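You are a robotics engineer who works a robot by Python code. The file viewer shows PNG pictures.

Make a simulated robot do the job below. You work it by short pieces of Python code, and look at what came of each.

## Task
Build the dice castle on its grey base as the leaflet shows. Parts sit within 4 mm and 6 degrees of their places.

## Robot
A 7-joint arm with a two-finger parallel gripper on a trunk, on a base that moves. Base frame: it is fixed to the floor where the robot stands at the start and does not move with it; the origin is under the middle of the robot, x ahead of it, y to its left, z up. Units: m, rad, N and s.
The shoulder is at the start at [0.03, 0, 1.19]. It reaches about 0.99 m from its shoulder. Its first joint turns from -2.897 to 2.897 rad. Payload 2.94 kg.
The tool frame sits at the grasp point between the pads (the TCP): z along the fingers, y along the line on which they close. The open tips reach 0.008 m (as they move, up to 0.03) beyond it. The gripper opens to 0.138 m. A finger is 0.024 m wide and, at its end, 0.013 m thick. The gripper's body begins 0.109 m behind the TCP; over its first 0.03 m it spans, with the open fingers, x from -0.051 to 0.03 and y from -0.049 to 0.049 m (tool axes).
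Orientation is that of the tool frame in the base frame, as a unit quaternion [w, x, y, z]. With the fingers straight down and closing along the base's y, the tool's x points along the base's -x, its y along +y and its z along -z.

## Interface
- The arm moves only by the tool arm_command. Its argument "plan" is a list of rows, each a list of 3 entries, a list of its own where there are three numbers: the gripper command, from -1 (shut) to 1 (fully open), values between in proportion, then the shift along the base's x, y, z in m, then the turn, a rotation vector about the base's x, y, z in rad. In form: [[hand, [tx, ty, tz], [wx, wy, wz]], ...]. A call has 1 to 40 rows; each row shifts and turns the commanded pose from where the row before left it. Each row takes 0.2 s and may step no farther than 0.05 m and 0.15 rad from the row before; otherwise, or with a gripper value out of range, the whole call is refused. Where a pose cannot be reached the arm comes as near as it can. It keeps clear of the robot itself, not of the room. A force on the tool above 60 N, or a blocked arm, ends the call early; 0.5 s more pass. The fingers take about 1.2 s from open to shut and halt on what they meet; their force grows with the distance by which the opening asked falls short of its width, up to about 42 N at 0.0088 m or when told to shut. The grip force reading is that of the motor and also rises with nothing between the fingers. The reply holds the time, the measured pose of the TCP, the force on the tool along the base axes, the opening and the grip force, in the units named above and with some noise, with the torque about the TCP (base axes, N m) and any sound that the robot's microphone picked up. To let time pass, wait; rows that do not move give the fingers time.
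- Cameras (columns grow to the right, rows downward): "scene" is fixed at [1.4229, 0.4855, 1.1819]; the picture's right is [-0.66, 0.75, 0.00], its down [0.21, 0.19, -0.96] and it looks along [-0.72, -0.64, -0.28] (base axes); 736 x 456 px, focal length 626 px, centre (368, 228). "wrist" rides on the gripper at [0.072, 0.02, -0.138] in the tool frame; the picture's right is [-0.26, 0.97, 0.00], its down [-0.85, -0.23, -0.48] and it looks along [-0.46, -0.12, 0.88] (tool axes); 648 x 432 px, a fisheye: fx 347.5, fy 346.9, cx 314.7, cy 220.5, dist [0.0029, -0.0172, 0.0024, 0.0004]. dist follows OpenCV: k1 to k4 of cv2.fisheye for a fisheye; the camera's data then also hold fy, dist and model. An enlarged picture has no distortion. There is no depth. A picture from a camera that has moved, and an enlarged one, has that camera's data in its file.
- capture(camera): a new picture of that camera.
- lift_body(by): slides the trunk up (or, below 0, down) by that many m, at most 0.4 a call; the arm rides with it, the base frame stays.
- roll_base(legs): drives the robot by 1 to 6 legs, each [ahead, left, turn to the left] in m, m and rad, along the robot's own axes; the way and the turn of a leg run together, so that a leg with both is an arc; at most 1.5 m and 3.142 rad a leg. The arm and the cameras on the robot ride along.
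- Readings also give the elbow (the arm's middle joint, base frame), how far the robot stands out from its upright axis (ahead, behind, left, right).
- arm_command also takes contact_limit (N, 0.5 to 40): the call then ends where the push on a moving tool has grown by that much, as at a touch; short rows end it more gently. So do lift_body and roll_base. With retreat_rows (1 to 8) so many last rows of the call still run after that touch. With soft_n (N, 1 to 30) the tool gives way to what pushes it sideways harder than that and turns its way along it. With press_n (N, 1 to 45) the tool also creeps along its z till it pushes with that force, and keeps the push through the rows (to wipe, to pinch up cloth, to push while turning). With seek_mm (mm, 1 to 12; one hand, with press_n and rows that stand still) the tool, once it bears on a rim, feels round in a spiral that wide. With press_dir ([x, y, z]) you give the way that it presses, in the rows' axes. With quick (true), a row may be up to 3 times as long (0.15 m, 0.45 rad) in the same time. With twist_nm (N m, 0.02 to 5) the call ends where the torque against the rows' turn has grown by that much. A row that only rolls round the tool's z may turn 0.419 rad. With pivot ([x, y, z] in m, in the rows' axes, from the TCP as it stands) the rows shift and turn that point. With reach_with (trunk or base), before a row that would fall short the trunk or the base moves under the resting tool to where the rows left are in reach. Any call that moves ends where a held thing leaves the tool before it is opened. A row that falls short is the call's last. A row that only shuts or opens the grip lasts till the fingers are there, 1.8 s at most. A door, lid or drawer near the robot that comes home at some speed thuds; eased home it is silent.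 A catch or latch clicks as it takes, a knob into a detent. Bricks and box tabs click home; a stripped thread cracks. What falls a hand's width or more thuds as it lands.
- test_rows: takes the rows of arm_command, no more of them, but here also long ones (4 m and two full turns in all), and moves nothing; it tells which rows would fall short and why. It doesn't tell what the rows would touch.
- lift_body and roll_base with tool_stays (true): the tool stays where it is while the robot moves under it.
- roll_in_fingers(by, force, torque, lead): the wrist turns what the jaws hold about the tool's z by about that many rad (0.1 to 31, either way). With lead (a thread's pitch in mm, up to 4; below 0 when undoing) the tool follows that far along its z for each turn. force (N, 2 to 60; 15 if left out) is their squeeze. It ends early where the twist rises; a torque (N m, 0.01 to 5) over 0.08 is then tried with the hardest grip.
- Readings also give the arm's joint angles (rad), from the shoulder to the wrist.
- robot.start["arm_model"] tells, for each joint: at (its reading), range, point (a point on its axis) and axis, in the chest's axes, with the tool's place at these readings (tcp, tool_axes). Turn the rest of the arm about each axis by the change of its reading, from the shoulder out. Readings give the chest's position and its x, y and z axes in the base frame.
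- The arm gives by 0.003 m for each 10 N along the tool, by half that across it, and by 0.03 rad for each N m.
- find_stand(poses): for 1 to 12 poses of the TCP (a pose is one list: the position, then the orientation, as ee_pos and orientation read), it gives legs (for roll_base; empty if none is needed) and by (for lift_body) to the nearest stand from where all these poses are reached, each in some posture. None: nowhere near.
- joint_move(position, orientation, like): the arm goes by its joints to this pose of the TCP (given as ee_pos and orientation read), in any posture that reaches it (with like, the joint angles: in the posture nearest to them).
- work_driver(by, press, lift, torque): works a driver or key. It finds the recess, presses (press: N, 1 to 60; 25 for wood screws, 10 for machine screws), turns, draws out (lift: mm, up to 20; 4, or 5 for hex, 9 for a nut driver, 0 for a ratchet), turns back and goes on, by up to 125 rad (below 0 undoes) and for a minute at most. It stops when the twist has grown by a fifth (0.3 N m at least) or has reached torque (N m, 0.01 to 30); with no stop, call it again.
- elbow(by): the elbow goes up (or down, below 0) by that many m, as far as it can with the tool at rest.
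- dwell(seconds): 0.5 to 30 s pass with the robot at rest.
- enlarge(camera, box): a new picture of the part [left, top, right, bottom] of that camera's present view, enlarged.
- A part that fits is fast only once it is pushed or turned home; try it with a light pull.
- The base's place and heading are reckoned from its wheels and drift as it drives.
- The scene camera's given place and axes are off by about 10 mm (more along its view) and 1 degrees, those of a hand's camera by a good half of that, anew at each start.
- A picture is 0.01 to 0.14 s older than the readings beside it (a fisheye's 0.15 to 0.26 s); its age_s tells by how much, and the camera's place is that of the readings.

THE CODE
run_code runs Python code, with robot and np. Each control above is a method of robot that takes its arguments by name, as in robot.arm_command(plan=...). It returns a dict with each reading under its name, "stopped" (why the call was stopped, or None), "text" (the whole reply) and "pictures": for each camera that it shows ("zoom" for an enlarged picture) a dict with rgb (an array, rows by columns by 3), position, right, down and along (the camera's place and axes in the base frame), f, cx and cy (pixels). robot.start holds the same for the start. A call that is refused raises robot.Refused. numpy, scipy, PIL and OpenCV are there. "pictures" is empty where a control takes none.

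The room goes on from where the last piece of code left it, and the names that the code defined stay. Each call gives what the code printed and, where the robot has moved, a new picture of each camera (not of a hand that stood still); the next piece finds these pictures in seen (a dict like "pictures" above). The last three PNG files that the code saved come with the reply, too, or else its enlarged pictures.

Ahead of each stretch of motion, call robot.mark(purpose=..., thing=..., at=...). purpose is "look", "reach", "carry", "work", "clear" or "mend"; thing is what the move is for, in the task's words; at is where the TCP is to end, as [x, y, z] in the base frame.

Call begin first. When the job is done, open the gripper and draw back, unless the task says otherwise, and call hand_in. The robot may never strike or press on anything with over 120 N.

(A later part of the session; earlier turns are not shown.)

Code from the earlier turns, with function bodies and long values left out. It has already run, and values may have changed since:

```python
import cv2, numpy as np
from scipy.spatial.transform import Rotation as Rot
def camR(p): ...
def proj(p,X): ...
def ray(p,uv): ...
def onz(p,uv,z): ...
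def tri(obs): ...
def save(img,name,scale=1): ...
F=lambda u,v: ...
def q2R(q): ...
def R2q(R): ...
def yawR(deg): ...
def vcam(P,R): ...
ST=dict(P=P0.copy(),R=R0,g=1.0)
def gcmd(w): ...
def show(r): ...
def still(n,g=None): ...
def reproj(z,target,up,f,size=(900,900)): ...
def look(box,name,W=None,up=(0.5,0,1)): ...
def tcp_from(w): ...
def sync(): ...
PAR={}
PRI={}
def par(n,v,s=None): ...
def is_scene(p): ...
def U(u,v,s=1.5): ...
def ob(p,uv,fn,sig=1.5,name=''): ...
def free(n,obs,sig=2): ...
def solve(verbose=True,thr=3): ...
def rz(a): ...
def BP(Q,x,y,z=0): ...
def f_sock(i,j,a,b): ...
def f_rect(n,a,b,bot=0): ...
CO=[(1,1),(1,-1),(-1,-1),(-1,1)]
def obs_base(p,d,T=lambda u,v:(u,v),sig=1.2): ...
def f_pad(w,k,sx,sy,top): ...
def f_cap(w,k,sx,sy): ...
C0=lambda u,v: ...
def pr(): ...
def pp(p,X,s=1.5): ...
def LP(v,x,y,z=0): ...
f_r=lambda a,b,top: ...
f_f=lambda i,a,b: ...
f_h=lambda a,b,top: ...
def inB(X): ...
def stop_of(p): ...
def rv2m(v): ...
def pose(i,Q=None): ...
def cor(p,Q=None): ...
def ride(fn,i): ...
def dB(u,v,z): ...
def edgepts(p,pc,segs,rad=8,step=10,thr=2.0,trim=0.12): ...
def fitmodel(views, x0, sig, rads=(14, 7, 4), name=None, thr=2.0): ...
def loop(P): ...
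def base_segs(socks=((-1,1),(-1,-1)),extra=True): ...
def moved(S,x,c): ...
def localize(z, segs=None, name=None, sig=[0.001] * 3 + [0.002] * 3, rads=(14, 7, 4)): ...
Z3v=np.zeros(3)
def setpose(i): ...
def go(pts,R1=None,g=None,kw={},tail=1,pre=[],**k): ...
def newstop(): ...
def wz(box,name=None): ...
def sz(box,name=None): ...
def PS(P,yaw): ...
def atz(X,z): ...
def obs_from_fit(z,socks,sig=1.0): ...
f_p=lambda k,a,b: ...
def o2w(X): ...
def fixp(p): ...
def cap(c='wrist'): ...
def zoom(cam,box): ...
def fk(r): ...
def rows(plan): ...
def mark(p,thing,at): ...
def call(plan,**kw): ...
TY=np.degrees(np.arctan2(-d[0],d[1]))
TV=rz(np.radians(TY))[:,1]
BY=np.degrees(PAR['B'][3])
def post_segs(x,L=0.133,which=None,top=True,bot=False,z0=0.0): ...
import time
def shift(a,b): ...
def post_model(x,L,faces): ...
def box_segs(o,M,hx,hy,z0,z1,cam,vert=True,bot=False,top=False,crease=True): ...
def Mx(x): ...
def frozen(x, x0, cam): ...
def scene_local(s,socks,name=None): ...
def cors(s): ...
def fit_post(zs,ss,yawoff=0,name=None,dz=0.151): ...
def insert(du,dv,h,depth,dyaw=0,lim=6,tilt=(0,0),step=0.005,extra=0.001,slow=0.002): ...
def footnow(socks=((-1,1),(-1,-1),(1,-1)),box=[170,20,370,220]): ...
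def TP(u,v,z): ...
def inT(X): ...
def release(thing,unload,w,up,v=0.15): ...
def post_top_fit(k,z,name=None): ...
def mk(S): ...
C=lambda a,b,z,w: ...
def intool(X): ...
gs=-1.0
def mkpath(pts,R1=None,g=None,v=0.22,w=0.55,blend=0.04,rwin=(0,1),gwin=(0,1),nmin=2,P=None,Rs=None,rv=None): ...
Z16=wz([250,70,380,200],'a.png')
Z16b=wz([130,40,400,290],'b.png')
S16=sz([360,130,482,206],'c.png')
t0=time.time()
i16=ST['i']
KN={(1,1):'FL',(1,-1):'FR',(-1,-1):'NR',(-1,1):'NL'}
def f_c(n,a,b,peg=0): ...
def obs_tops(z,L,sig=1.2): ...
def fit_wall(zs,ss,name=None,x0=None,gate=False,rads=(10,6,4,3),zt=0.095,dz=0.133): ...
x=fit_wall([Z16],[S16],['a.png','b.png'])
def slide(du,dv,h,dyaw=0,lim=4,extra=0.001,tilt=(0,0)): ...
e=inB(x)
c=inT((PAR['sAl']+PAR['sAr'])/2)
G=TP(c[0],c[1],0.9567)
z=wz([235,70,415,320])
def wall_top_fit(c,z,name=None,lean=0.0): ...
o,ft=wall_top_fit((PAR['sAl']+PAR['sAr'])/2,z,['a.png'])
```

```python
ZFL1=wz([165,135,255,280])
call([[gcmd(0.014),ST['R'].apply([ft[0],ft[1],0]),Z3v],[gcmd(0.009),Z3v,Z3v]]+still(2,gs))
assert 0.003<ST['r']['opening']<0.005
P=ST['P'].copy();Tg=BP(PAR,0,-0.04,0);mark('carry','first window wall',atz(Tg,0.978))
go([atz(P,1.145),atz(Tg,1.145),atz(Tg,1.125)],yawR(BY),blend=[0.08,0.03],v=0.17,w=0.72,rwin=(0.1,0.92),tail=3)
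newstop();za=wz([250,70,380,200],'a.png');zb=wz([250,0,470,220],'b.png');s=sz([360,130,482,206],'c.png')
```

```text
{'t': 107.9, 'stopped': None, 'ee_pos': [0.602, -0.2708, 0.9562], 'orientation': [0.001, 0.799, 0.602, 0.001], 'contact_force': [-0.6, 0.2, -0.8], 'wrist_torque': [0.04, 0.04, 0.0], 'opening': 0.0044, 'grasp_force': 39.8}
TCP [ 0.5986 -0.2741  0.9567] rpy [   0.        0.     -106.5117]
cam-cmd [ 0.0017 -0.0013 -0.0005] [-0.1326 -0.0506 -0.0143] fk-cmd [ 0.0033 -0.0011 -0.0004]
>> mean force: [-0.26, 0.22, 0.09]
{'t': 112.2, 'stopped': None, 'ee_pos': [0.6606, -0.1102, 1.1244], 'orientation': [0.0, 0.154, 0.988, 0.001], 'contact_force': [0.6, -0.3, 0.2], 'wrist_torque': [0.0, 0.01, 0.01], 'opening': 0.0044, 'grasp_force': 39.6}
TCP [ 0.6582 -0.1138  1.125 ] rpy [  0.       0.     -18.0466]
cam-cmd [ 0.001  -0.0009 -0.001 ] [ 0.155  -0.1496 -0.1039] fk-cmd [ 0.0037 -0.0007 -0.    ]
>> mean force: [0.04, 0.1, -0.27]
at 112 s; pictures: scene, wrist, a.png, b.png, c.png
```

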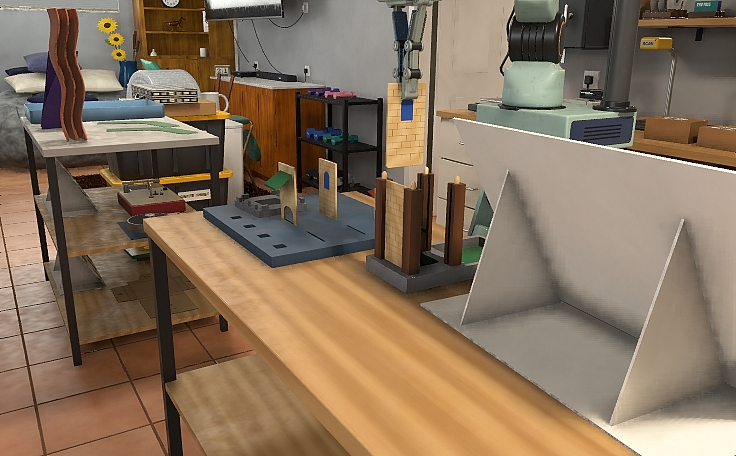

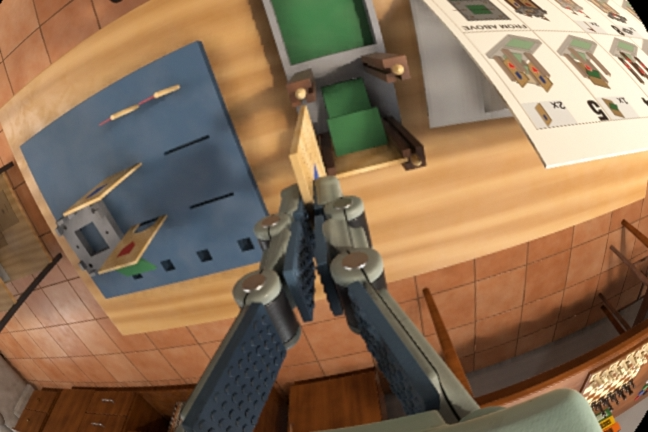

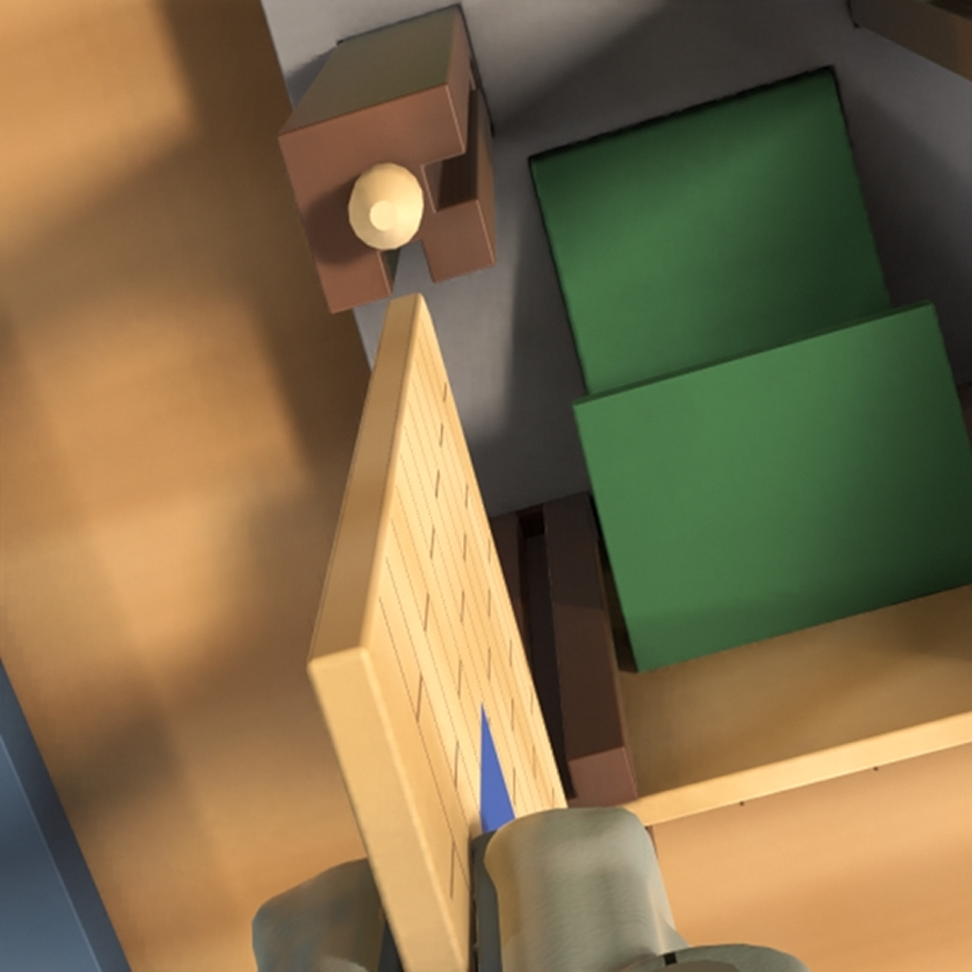

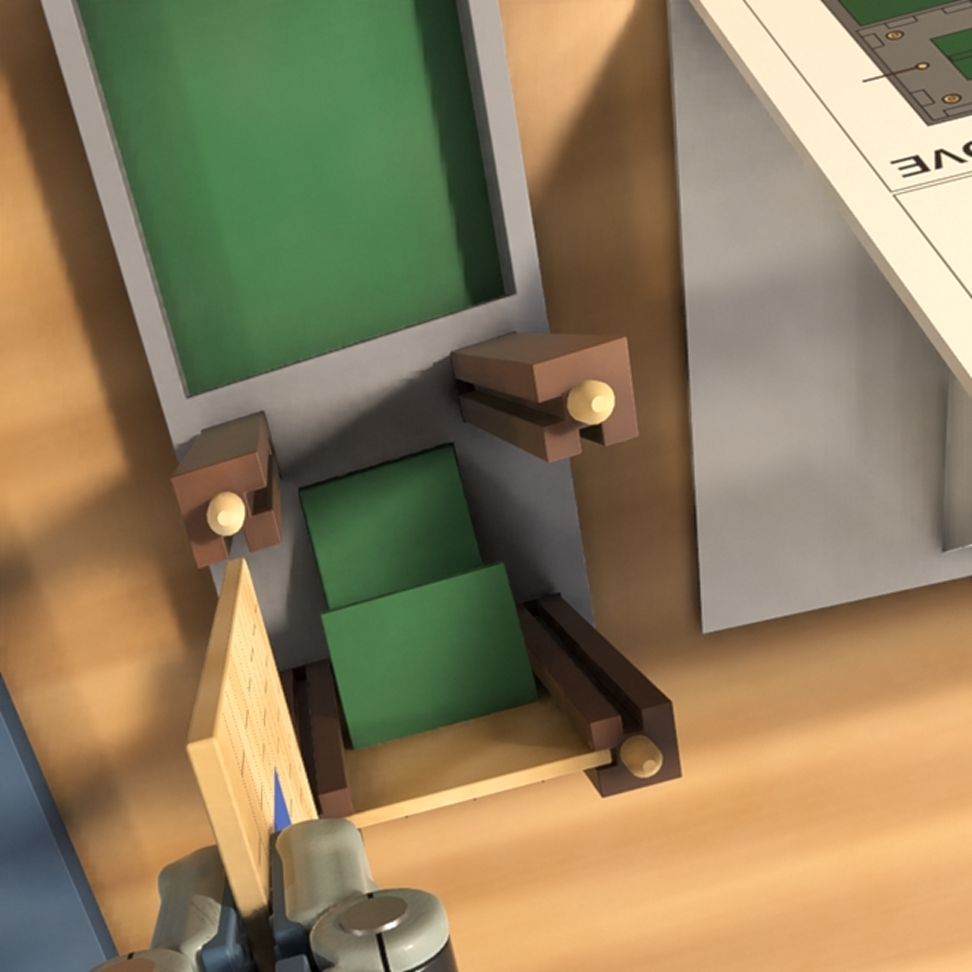

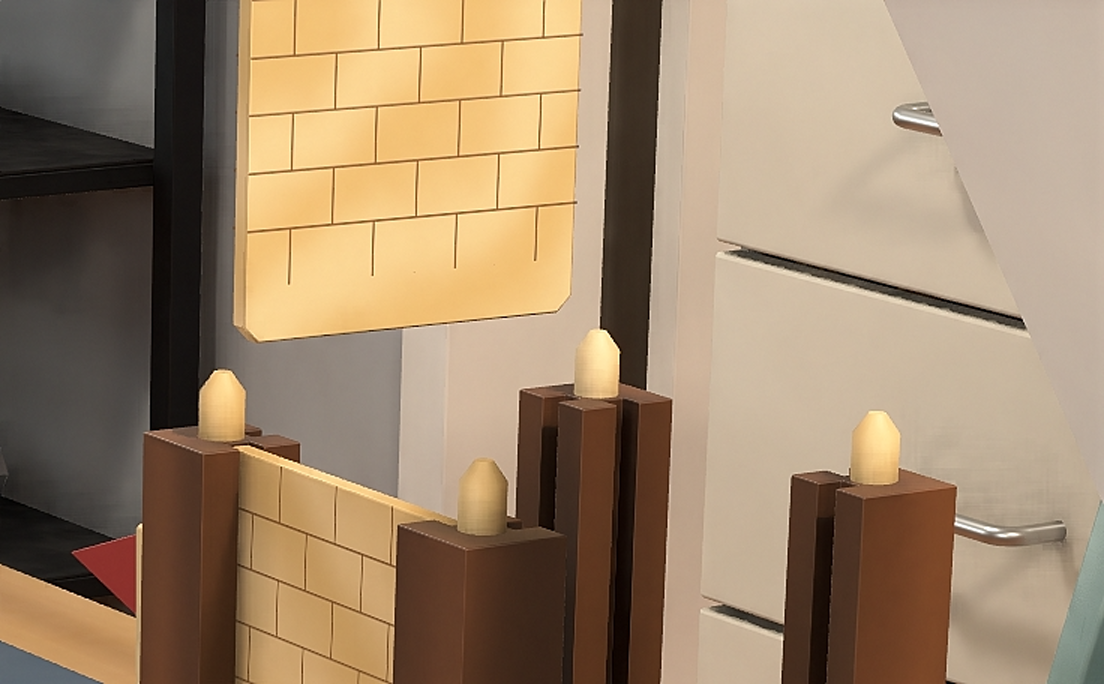

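```python
def top_segs(names):
    S=[];w=0.0099;gv=0.003
    for k,n in KN.items():
        if n not in names: continue
        C=lambda a,b:BP(PAR,*LP(PAR['C'+n],a,b))
        for a in (1,-1):
            S+=[(C(a*w,-w),C(a*w,w))] if a==k[0] else [(C(a*w,q*gv),C(a*w,q*w)) for q in(1,-1)]
            S+=[(C(-w,a*w),C(w,a*w))] if a==k[1] else [(C(q*gv,a*w),C(q*w,a*w)) for q in(1,-1)]
    return S
def tray_segs():
    t=PAR['btr'];o=PAR['out'];S=[(BP(PAR,t[0],-t[2]),BP(PAR,t[0],t[2]))]
    for b in (1,-1): S+=[(BP(PAR,t[0],b*t[2]),BP(PAR,t[1],b*t[2])),(BP(PAR,-0.17,b*o[2]),BP(PAR,-0.06,b*o[2]))]
    return S
localize([za,zb],np.array(top_segs(['NR','NL','FL'])+tray_segs()),name=['c.png','c.png'],rads=(10,6,4,3))
x=fit_wall([za],[s],['a.png','b.png'])
```

```text
edges 225 inl 224 med 0.28
pose err [ 0.0002 -0.0003 -0.0004  0.001  -0.001  -0.0015] sd [0.0002 0.0002 0.0004 0.001  0.0012 0.0012]
edges 149 inl 117 med 0.64
edge in B (mm) [  2.5668 -40.0511 146.6585] sd [0.1584 0.077  0.1503] yaw err -0.09741457823596988 0.16723665580915353 tilt(B) [ 0.0476 -0.5841  0.    ] in tool [-0.0007  0.0001  0.1324]
ends [array([-31.8314, -39.9925, 146.3079]), array([ 36.965 , -40.1097, 147.0092])]
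at 112 s; pictures: c.png, a.png, b.png
```

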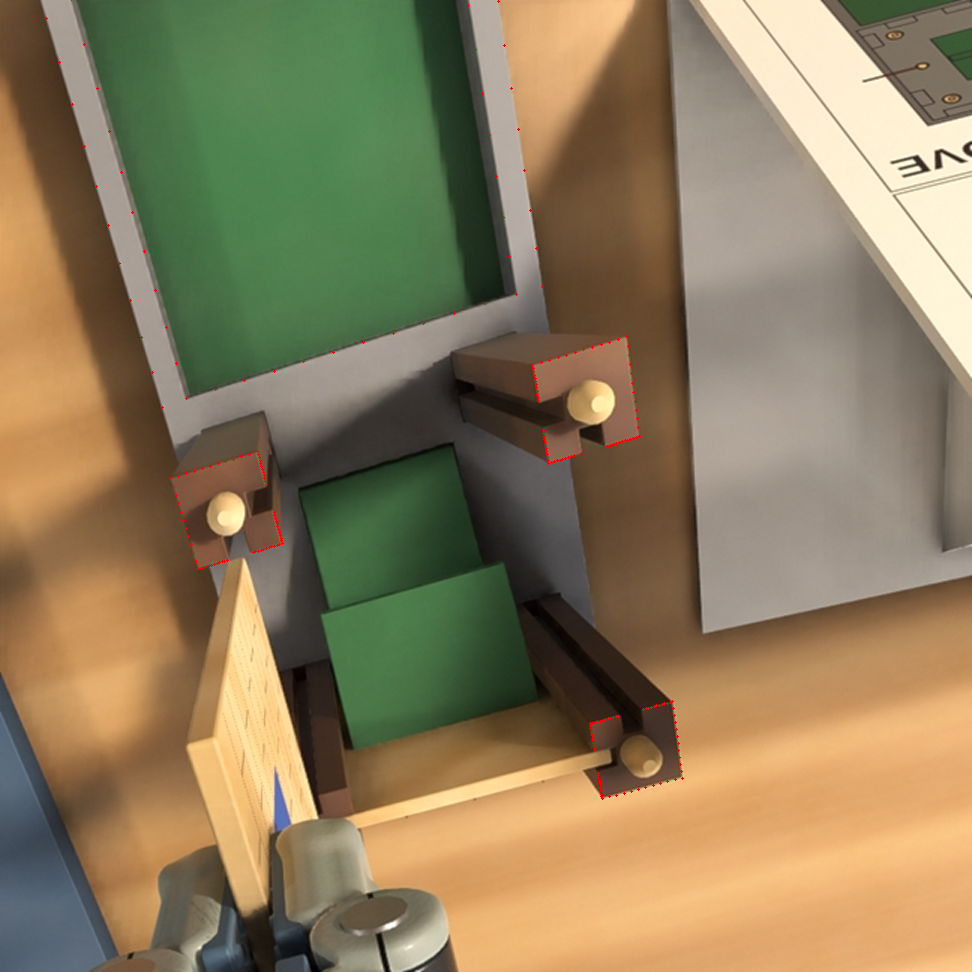

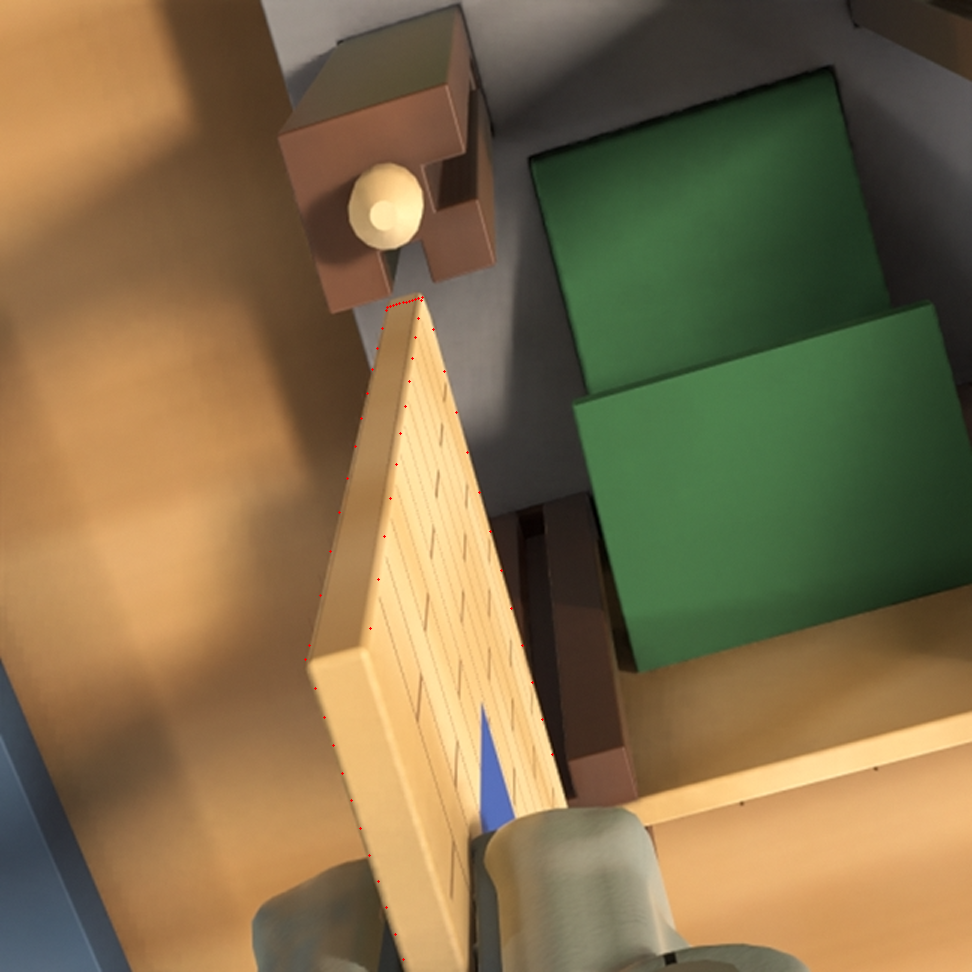

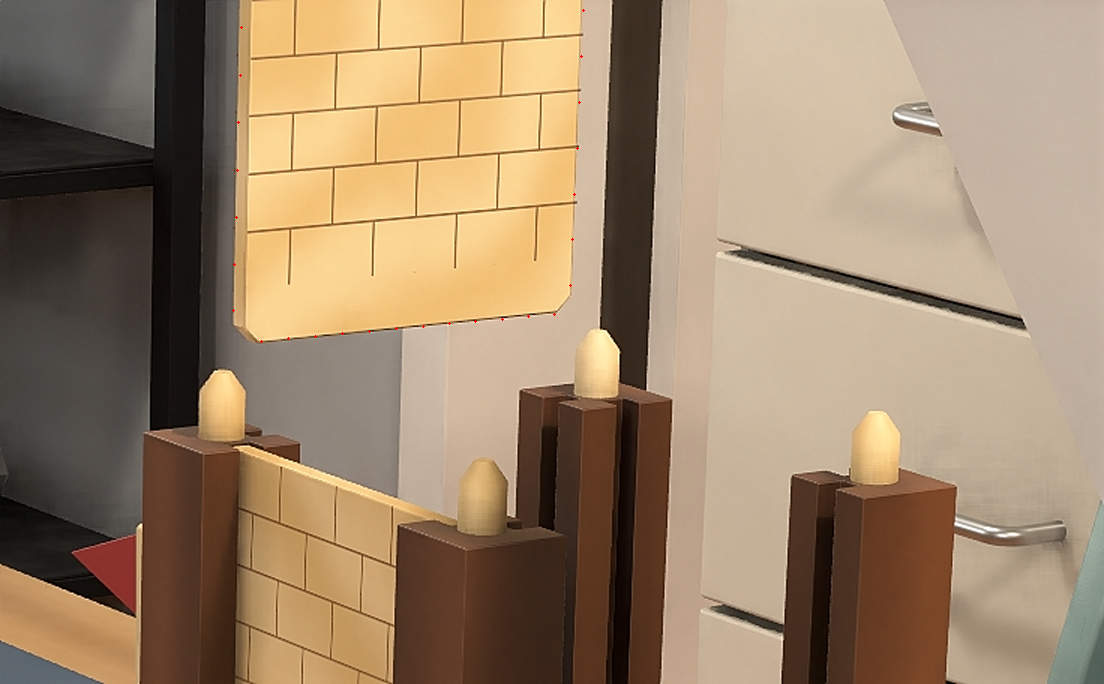

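```python
x=fit_wall([za],[s],None,x0=x,rads=(5,4,3,3,3));e=inB(x)
g=ST['g'];du=-(e[0]+0.00195)/2+0.00046
def slide(du,dv,h,dyaw=0,lim=4,extra=0.0005,tilt=(0,0)):
    g=ST['g'];a=h-0.133-0.002;n=max(2,int(np.ceil(a/0.005)))
    pl=[[g,dB(du,dv,-0.002),dB(np.radians(tilt[0]),np.radians(tilt[1]),np.radians(dyaw))]]+[[g,dB(0,0,-a/n),Z3v]]*n+[[g,dB(0,0,-0.0025),Z3v]]*3
    rem=0.133-0.0075+extra-0.004;n=int(np.ceil(rem/0.005));pl+=[[g,dB(0,0,-rem/n),Z3v]]*n+[[g,dB(0,0,-0.002),Z3v]]*2+still(3)
    return call(pl,contact_limit=lim)
slide(du,-0.0401-e[1],e[2],dyaw=0.1,tilt=(0,0.2),extra=0.001)
newstop();print(inB(pose(ST['i'])[0]));z=wz([230,20,520,300],'a.png');s=sz([350,150,490,300],'b.png')
```

```text
edges 147 inl 116 med 0.53
edge in B (mm) [  2.7038 -40.0426 146.6989] sd [0.1593 0.0759 0.1458] yaw err -0.03188527242230066 0.1671659695615963 tilt(B) [ 0.0259 -0.6907  0.    ] in tool [-0.0009  0.0001  0.1324]
ends [array([-31.6937, -40.0234, 146.2842]), array([ 37.1013, -40.0618, 147.1135])]
{'t': 119.8, 'stopped': None, 'ee_pos': [0.659, -0.1081, 0.9788], 'orientation': [-0.001, 0.15, 0.989, 0.0], 'contact_force': [0.8, 0.7, 1.0], 'wrist_torque': [-0.06, -0.16, 0.0], 'opening': 0.0044, 'grasp_force': 39.6}
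TCP [ 0.6564 -0.1133  0.9773] rpy [  0.0002   0.2    -17.9466]
cam-cmd [0.0009 0.0004 0.0006] [-0.0057 -0.1638  0.2501] fk-cmd [0.0032 0.0009 0.0015]
>> mean force: [1.35, -0.32, 0.06]
[-0.0015 -0.0397  0.1332]
at 120 s; pictures: scene, wrist, a.png, b.png
```

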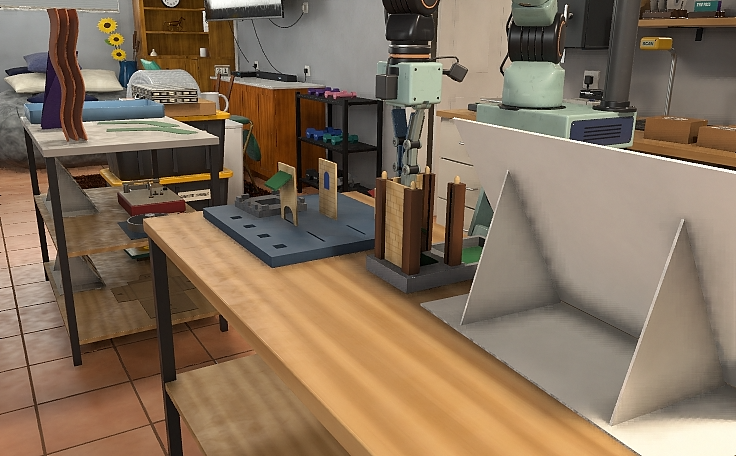

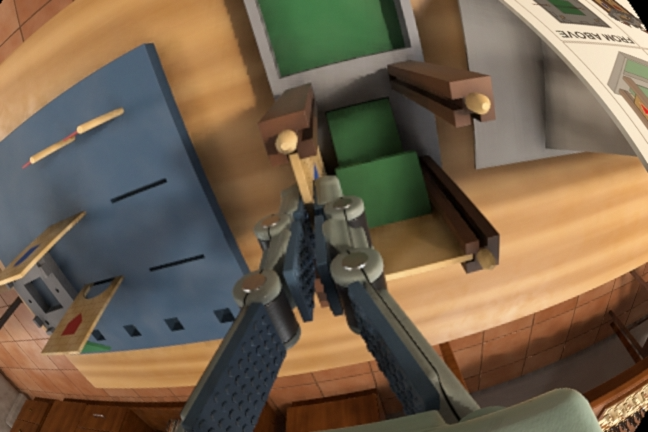

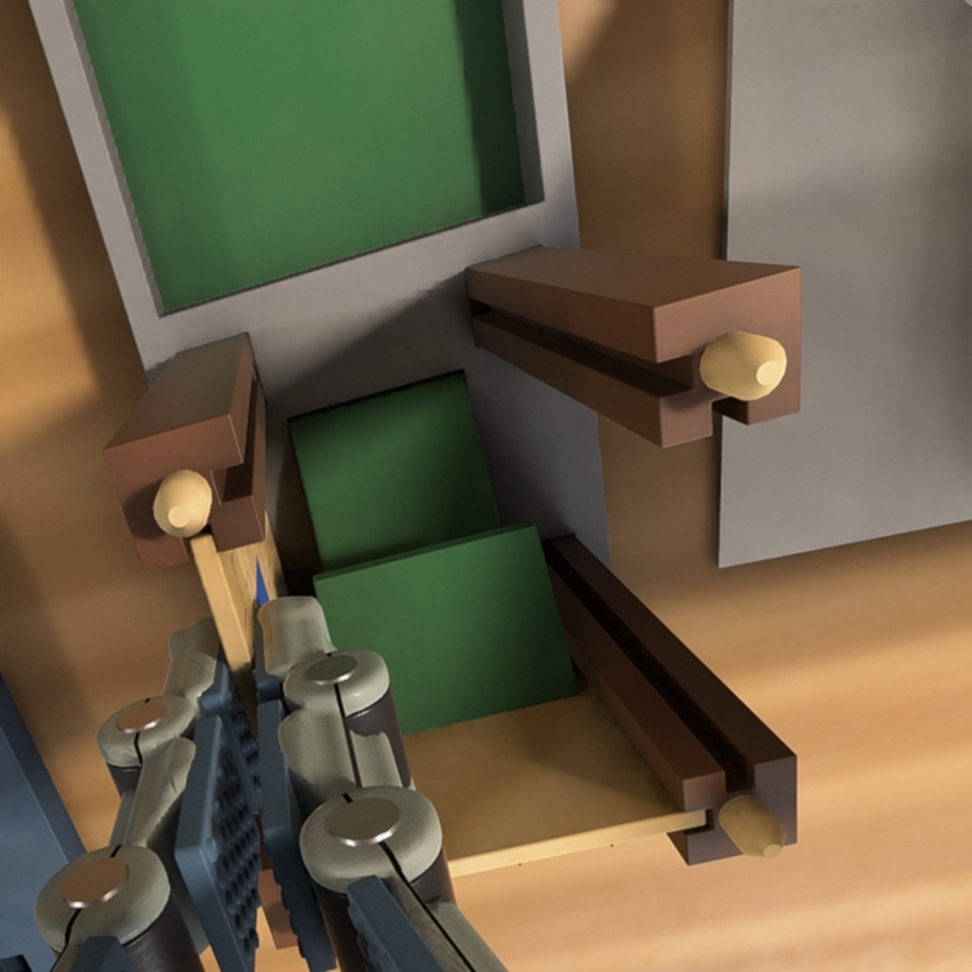

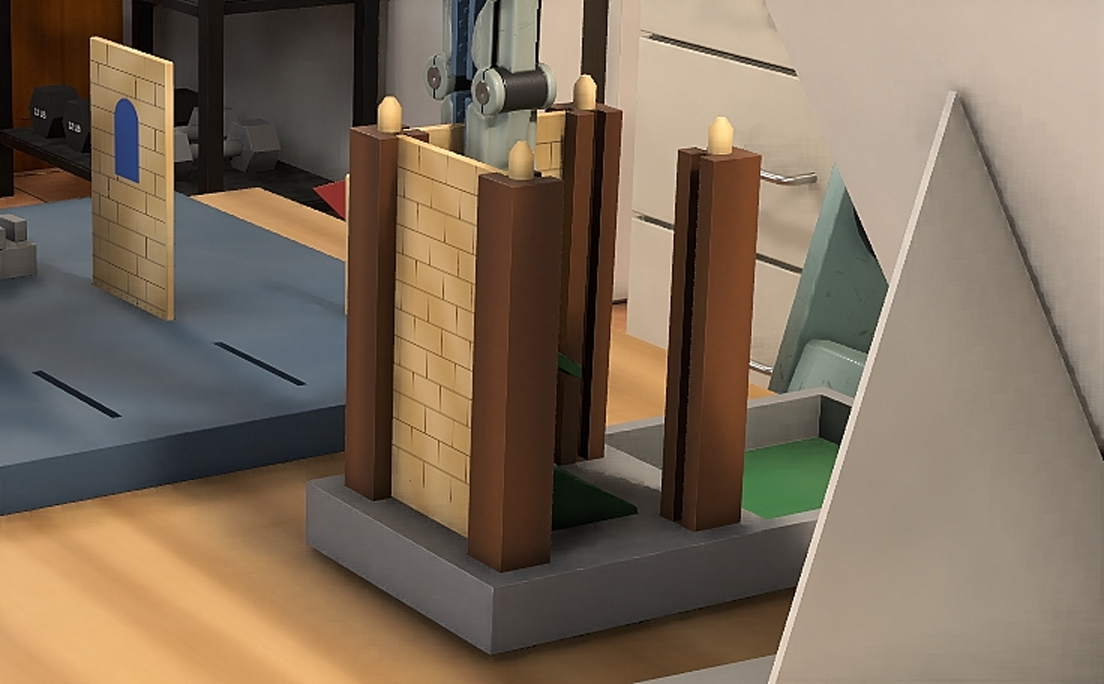

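```python
g=ST['g'];call([[g,dB(0.0015,0,-0.001),dB(0,np.radians(0.3),0)],[g,dB(0,0,-0.0015),Z3v]]+still(3),contact_limit=6)
newstop();z=wz([230,20,520,300]);localize(z,np.array(top_segs(['NL','FL'])+tray_segs()),name=['a.png'],rads=(10,6,4,3));print(inB(pose(ST['i'])[0]));s=sz([360,130,482,206],'b.png')
```

```text
{'t': 121.0, 'stopped': "stopped in row 3: the force on the tool changed by as much as was asked; the commanded pose now lies on the row's line, as far along as the tool got", 'ee_pos': [0.6594, -0.1084, 0.9789], 'orientation': [-0.002, 0.15, 0.989, 0.001], 'contact_force': [0.0, 0.6, 1.3], 'wrist_torque': [-0.02, -0.05, 0.01], 'opening': 0.0044, 'grasp_force': 39.7}
TCP [ 0.6567 -0.1134  0.9771] rpy [  0.0003   0.26   -17.9466]
cam-cmd [ 0.0008 -0.0006  0.0006] [ 0.031  -0.0017  0.2197] fk-cmd [0.0039 0.0004 0.0015]
edges 139 inl 137 med 0.3
pose err [ 0.0003  0.0002  0.0002  0.0009  0.0002 -0.0011] sd [0.0002 0.0001 0.0002 0.0013 0.0012 0.0014]
[-0.0004 -0.04    0.1335]
at 121 s; pictures: scene, wrist, a.png, b.png
```

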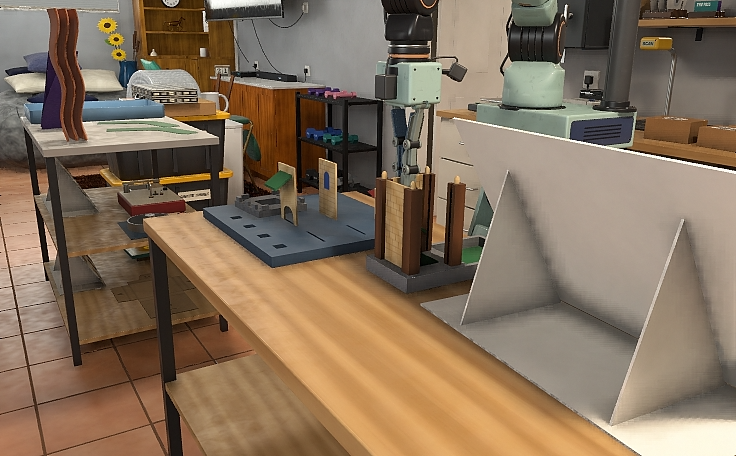

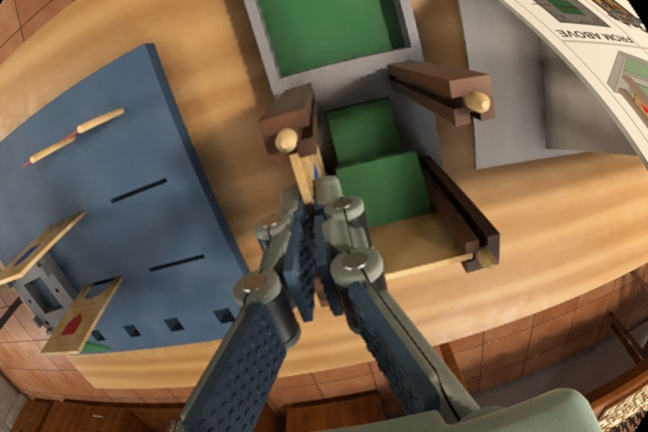

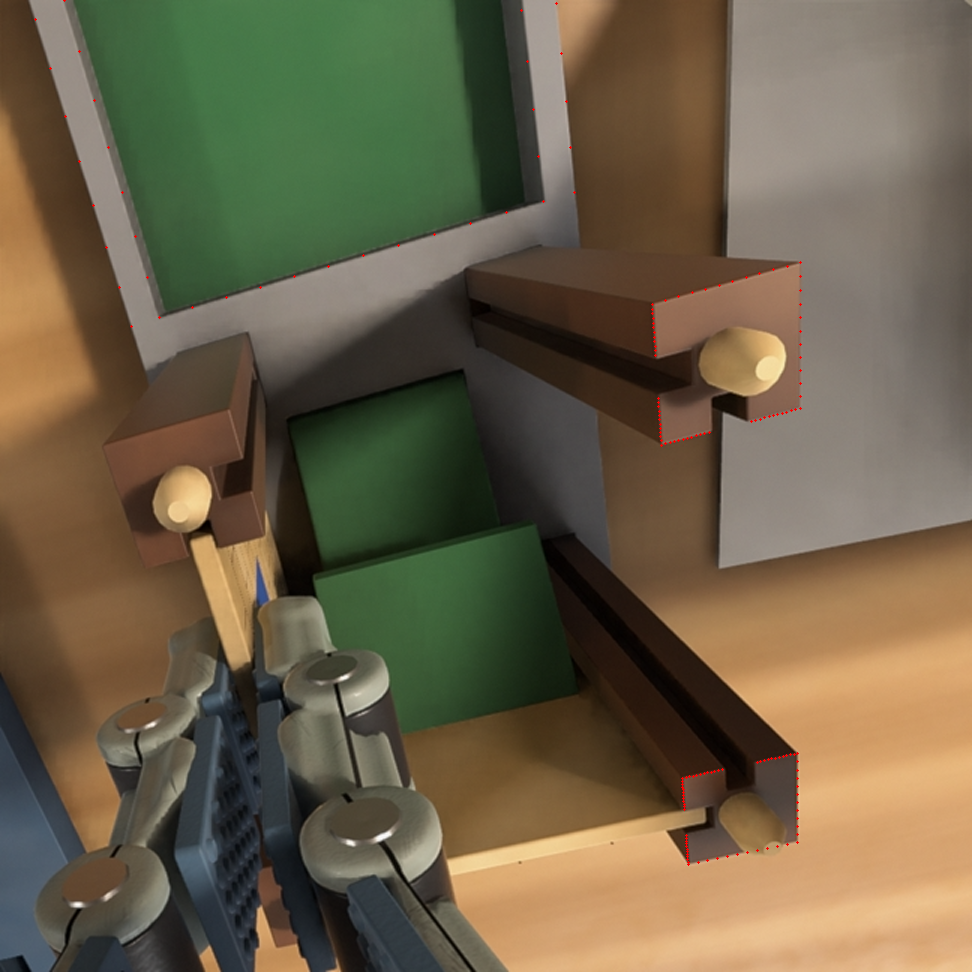

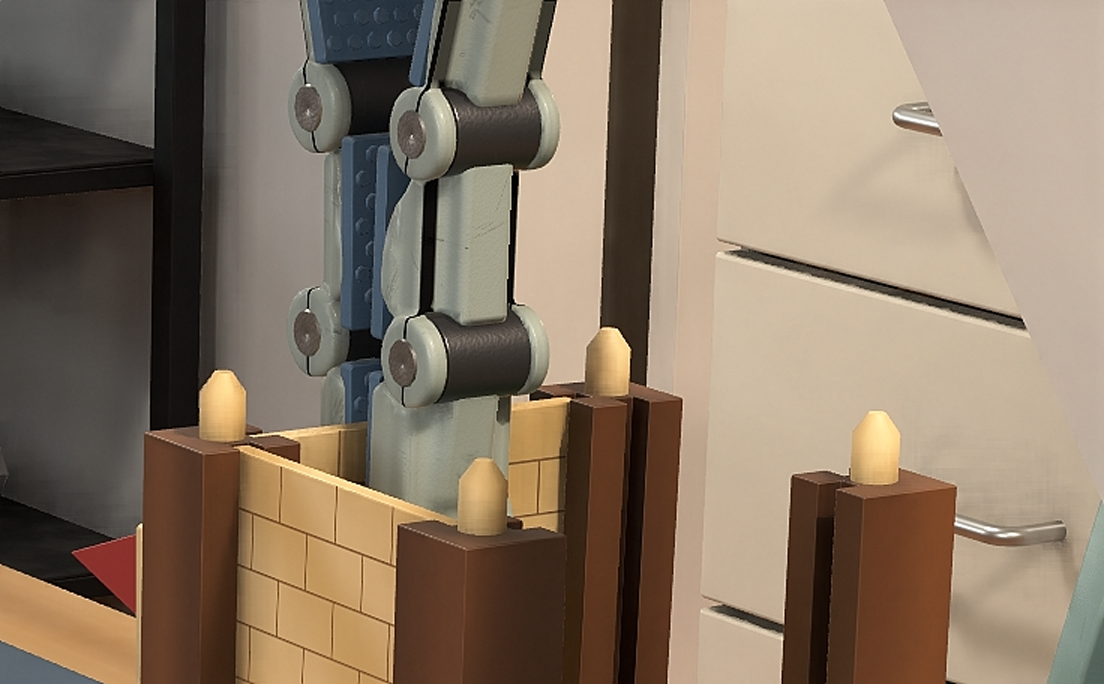

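```python
def resync(w=0.6):
    P,M=pose(ST['i']);ST['P']=ST['P']*(1-w)+P*w;ST['R']=Rot.from_rotvec((Rot.from_matrix(M)*ST['R'].inv()).as_rotvec()*w)*ST['R']
resync(1.0)
release('first window wall',0.0,0.024,0.05)
newstop();resync(1.0)
c=inT((PAR['sBl']+PAR['sBr'])/2)
G=TP(c[0],c[1],0.9567);mark('reach','second window wall',G);print(G)
go([atz(ST['P'],1.036),atz(G,1.03),G],yawR(TY+90),gcmd(0.022),blend=0.03,v=0.2,w=0.72,rwin=(0,0.82),gwin=(0.1,0.6),tail=3)
newstop();z=wz([235,70,415,320]);s=sz([360,130,482,206],'b.png')
o,ft=wall_top_fit((PAR['sBl']+PAR['sBr'])/2,z,['a.png'])
```

```text
{'t': 122.6, 'stopped': None, 'ee_pos': [0.66, -0.1085, 1.028], 'orientation': [-0.002, 0.151, 0.989, 0.002], 'contact_force': [-0.4, 0.3, -0.1], 'wrist_torque': [-0.02, -0.02, 0.01], 'opening': 0.0239, 'grasp_force': 0.0}
TCP [ 0.6578 -0.1137  1.0279] rpy [  0.078    0.296  -17.7918]
cam-cmd [ 0.001  -0.0012  0.0002] [-0.034  -0.0056 -0.0027] fk-cmd [ 0.0023 -0.0006  0.0006]
[ 0.5674 -0.3803  0.9567]
{'t': 126.7, 'stopped': None, 'ee_pos': [0.5698, -0.3762, 0.9565], 'orientation': [-0.001, -0.602, 0.798, 0.0], 'contact_force': [-1.0, -0.1, 0.4], 'wrist_torque': [-0.02, -0.02, 0.04], 'opening': 0.0239, 'grasp_force': 0.0}
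TCP [ 0.5674 -0.3803  0.9567] rpy [ 0.      0.     73.4883]
cam-cmd [ 0.0005  0.0009 -0.001 ] [-0.0255  0.0201  0.1147] fk-cmd [0.0024 0.001  0.0002]
>> mean force: [0.02, 0.16, -0.04]
edges 109 inl 109 med 0.19
wall top in tool mm [ 1.148  -0.2603  3.7331] yaw -16.57379803147903 foot [  1.1656  -0.3747 125.733 ]
at 127 s; pictures: scene, wrist, b.png, a.png
```

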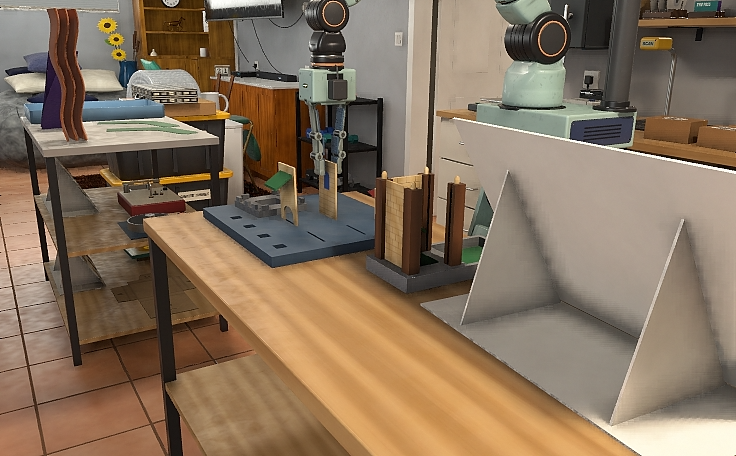

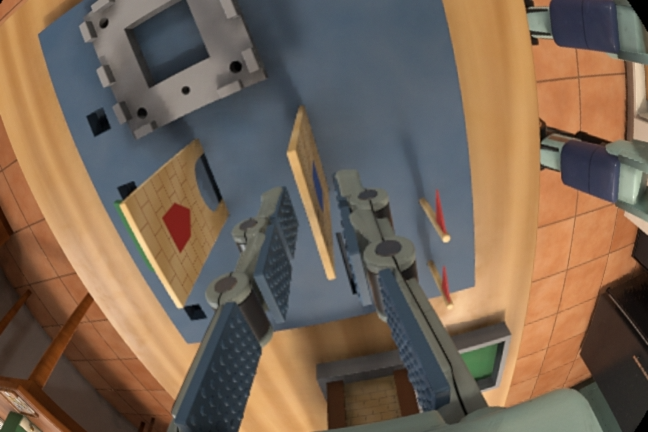

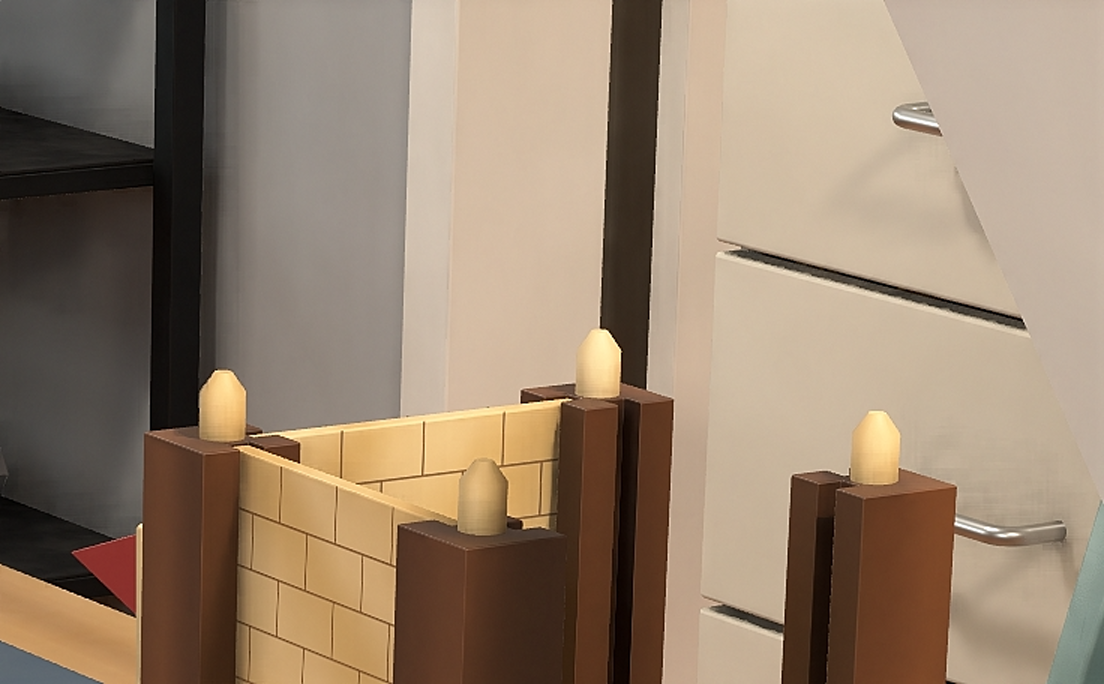

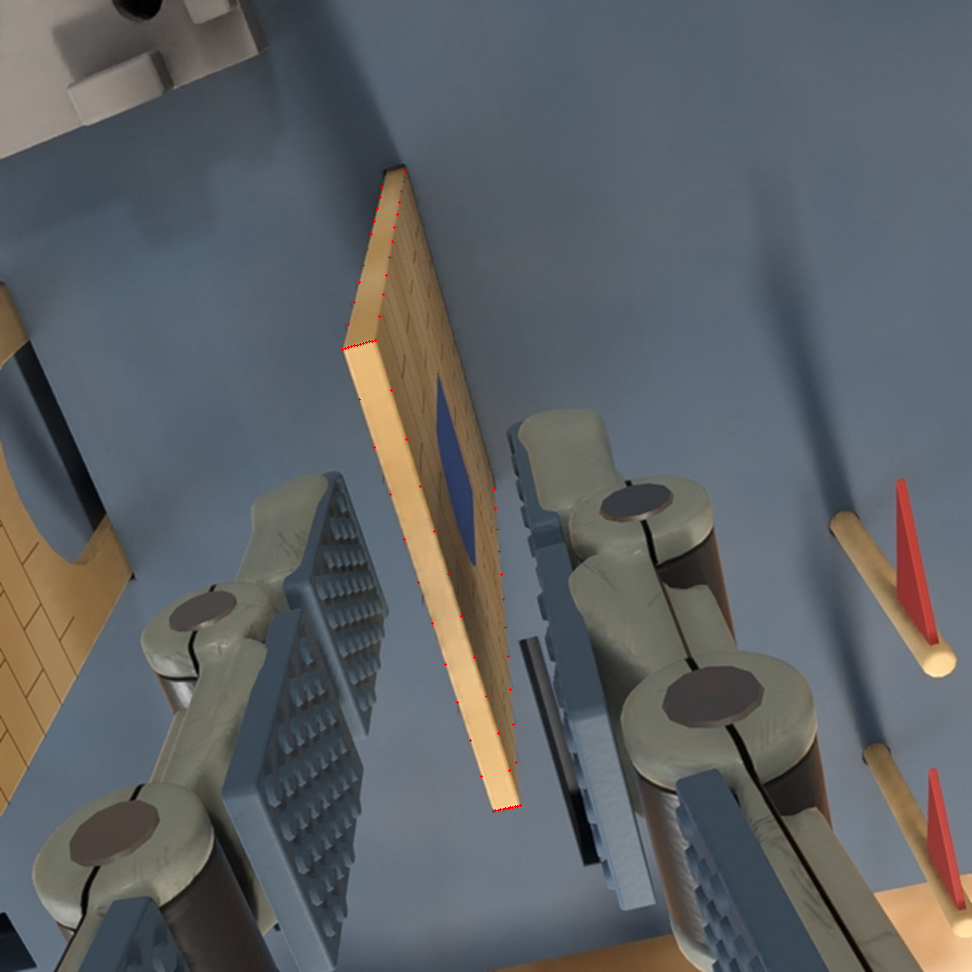

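```python
ZFL2=wz([400,180,480,320]);ZRF2=wz([75,0,275,145])
call([[gcmd(0.014),ST['R'].apply([ft[0],ft[1],0]),Z3v],[gcmd(0.009),Z3v,Z3v]]+still(2,gs))
assert 0.003<ST['r']['opening']<0.005
P=ST['P'].copy();Tg=BP(PAR,-0.0005,0.04,0);mark('carry','second window wall',atz(Tg,0.978))
go([atz(P,1.145),atz(Tg,1.145),atz(Tg,1.125)],yawR(BY),blend=[0.09,0.03],v=0.19,w=0.72,rwin=(0.1,0.92),tail=3)
newstop();za=wz([250,70,380,200]);zb=wz([170,0,390,220]);s=sz([380,130,502,206])
localize([za,zb],np.array(top_segs(['NR','NL','FR'])+tray_segs()),name=['c.png','c.png'],rads=(10,6,4,3))
def fit_wall(zs,ss,name=None,gate=False,rads=(7,5,4,3),zt=0.095,dz=0.1325):
    P,M=pose(ST['i']);o=P+M@np.array([0,0,dz]);yaw=np.arctan2(M[1,0],M[0,0]);rv=Rot.from_matrix(M@(rz(yaw)@np.diag([1,-1,-1])).T).as_rotvec()
    x0=np.r_[o,yaw,rv[0],rv[1],0.0343,0.0019]
    Hh=0.129;V=[];M0=Mx(x0)
    def mk(cam,wrist):
        c=M0.T@(cam-x0[:3]);sy=np.sign(c[1]);sx=np.sign(c[0])
        def fn(x):
            hw,ht=(0.0344,x[7]) if wrist else (x[6],0.0019)
            if wrist: S=[((hw,b*ht,0.005),(hw,b*ht,0.127)) for b in(1,-1)]+[((hw-0.004,sy*ht,0),(0.02 if gate else -0.02,sy*ht,0)),((hw,-sy*ht,Hh),(0.014,-sy*ht,Hh)),((hw,-ht,0.003),(hw,ht,0.003)),((hw,-ht,Hh),(hw,ht,Hh))]
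            else:
                S=[((sx*hw,-sy*ht,0.005),(sx*hw,-sy*ht,zt)),((-sx*hw,sy*ht,0.005),(-sx*hw,sy*ht,zt))]
                S+=[((q*0.031,sy*ht,0),(q*0.02,sy*ht,0)) for q in(1,-1)] if gate else [((0.031,sy*ht,0),(-0.031,sy*ht,0))]
            return np.array(S)@Mx(x).T+x[:3]
        return fn
    for z in zs: pc=cor(z);V.append((z,pc,mk(pc['position'],1)))
    for s in ss: pc=cors(s);V.append((s,pc,mk(pc['position'],0)))
    x,sd=fitmodel(V,x0,[0.001,0.001,0.0015,0.003,0.003,0.003,0.0003,0.0002],name=name,rads=rads)
    print('edge in B (mm)',inB(x)*1000,'sd',sd[:3]*1000,'yaw err',(np.degrees(x[3]-PAR['B'][3])+45)%90-45,np.degrees(sd[3]),'tilt(B)',np.degrees(rz(PAR['B'][3]).T@[x[4],x[5],0]),'in tool',M.T@(x[:3]-P),x[6:]*1000,'TCP',inB(P)*1000)
    print('ends',[inB(x[:3]+Mx(x)@[q*0.0344,0,0])*1000 for q in(1,-1)]);return x
x=fit_wall([za],[s],['a.png','b.png'])
```

```text
{'t': 128.2, 'stopped': None, 'ee_pos': [0.5715, -0.3768, 0.9565], 'orientation': [-0.001, -0.602, 0.798, 0.0], 'contact_force': [-0.5, -0.3, 0.3], 'wrist_torque': [0.04, 0.01, 0.02], 'opening': 0.0039, 'grasp_force': 39.7}
TCP [ 0.5674 -0.3815  0.9567] rpy [ 0.      0.     73.4883]
cam-cmd [ 0.0008 -0.0004 -0.0008] [-0.0016 -0.1013  0.0027] fk-cmd [ 0.0021  0.0002 -0.0002]
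>> mean force: [0.16, -0.01, 0.04]
{'t': 132.7, 'stopped': None, 'ee_pos': [0.6842, -0.0308, 1.1263], 'orientation': [0.0, 0.151, 0.989, 0.003], 'contact_force': [-0.2, 0.5, -0.9], 'wrist_torque': [0.01, -0.01, -0.03], 'opening': 0.0039, 'grasp_force': 39.8}
TCP [ 0.6825 -0.0376  1.125 ] rpy [  0.       0.     -18.0466]
cam-cmd [0.0002 0.0003 0.0004] [ 0.2607 -0.1139  0.1025] fk-cmd [0.0019 0.0013 0.0014]
>> mean force: [0.06, 0.14, -0.48]
edges 248 inl 241 med 0.22
pose err [-0.0005  0.0001 -0.0001  0.0028 -0.0001 -0.0009] sd [0.0002 0.0002 0.0004 0.001  0.0008 0.0012]
edges 152 inl 151 med 0.31
edge in B (mm) [ -0.9569  41.423  148.716 ] sd [0.1113 0.0756 0.125 ] yaw err 0.10993071446188196 0.12226058149124908 tilt(B) [ 0.4313 -0.0011  0.    ] in tool [-0.      0.0002  0.1322] [33.5388  1.7941] TCP [ -0.9508  40.2582 280.8833]
ends [array([-35.3568,  41.357 , 148.7148]), array([ 33.4431,  41.489 , 148.7171])]
at 133 s; pictures: scene, wrist, c.png, a.png, b.png
```

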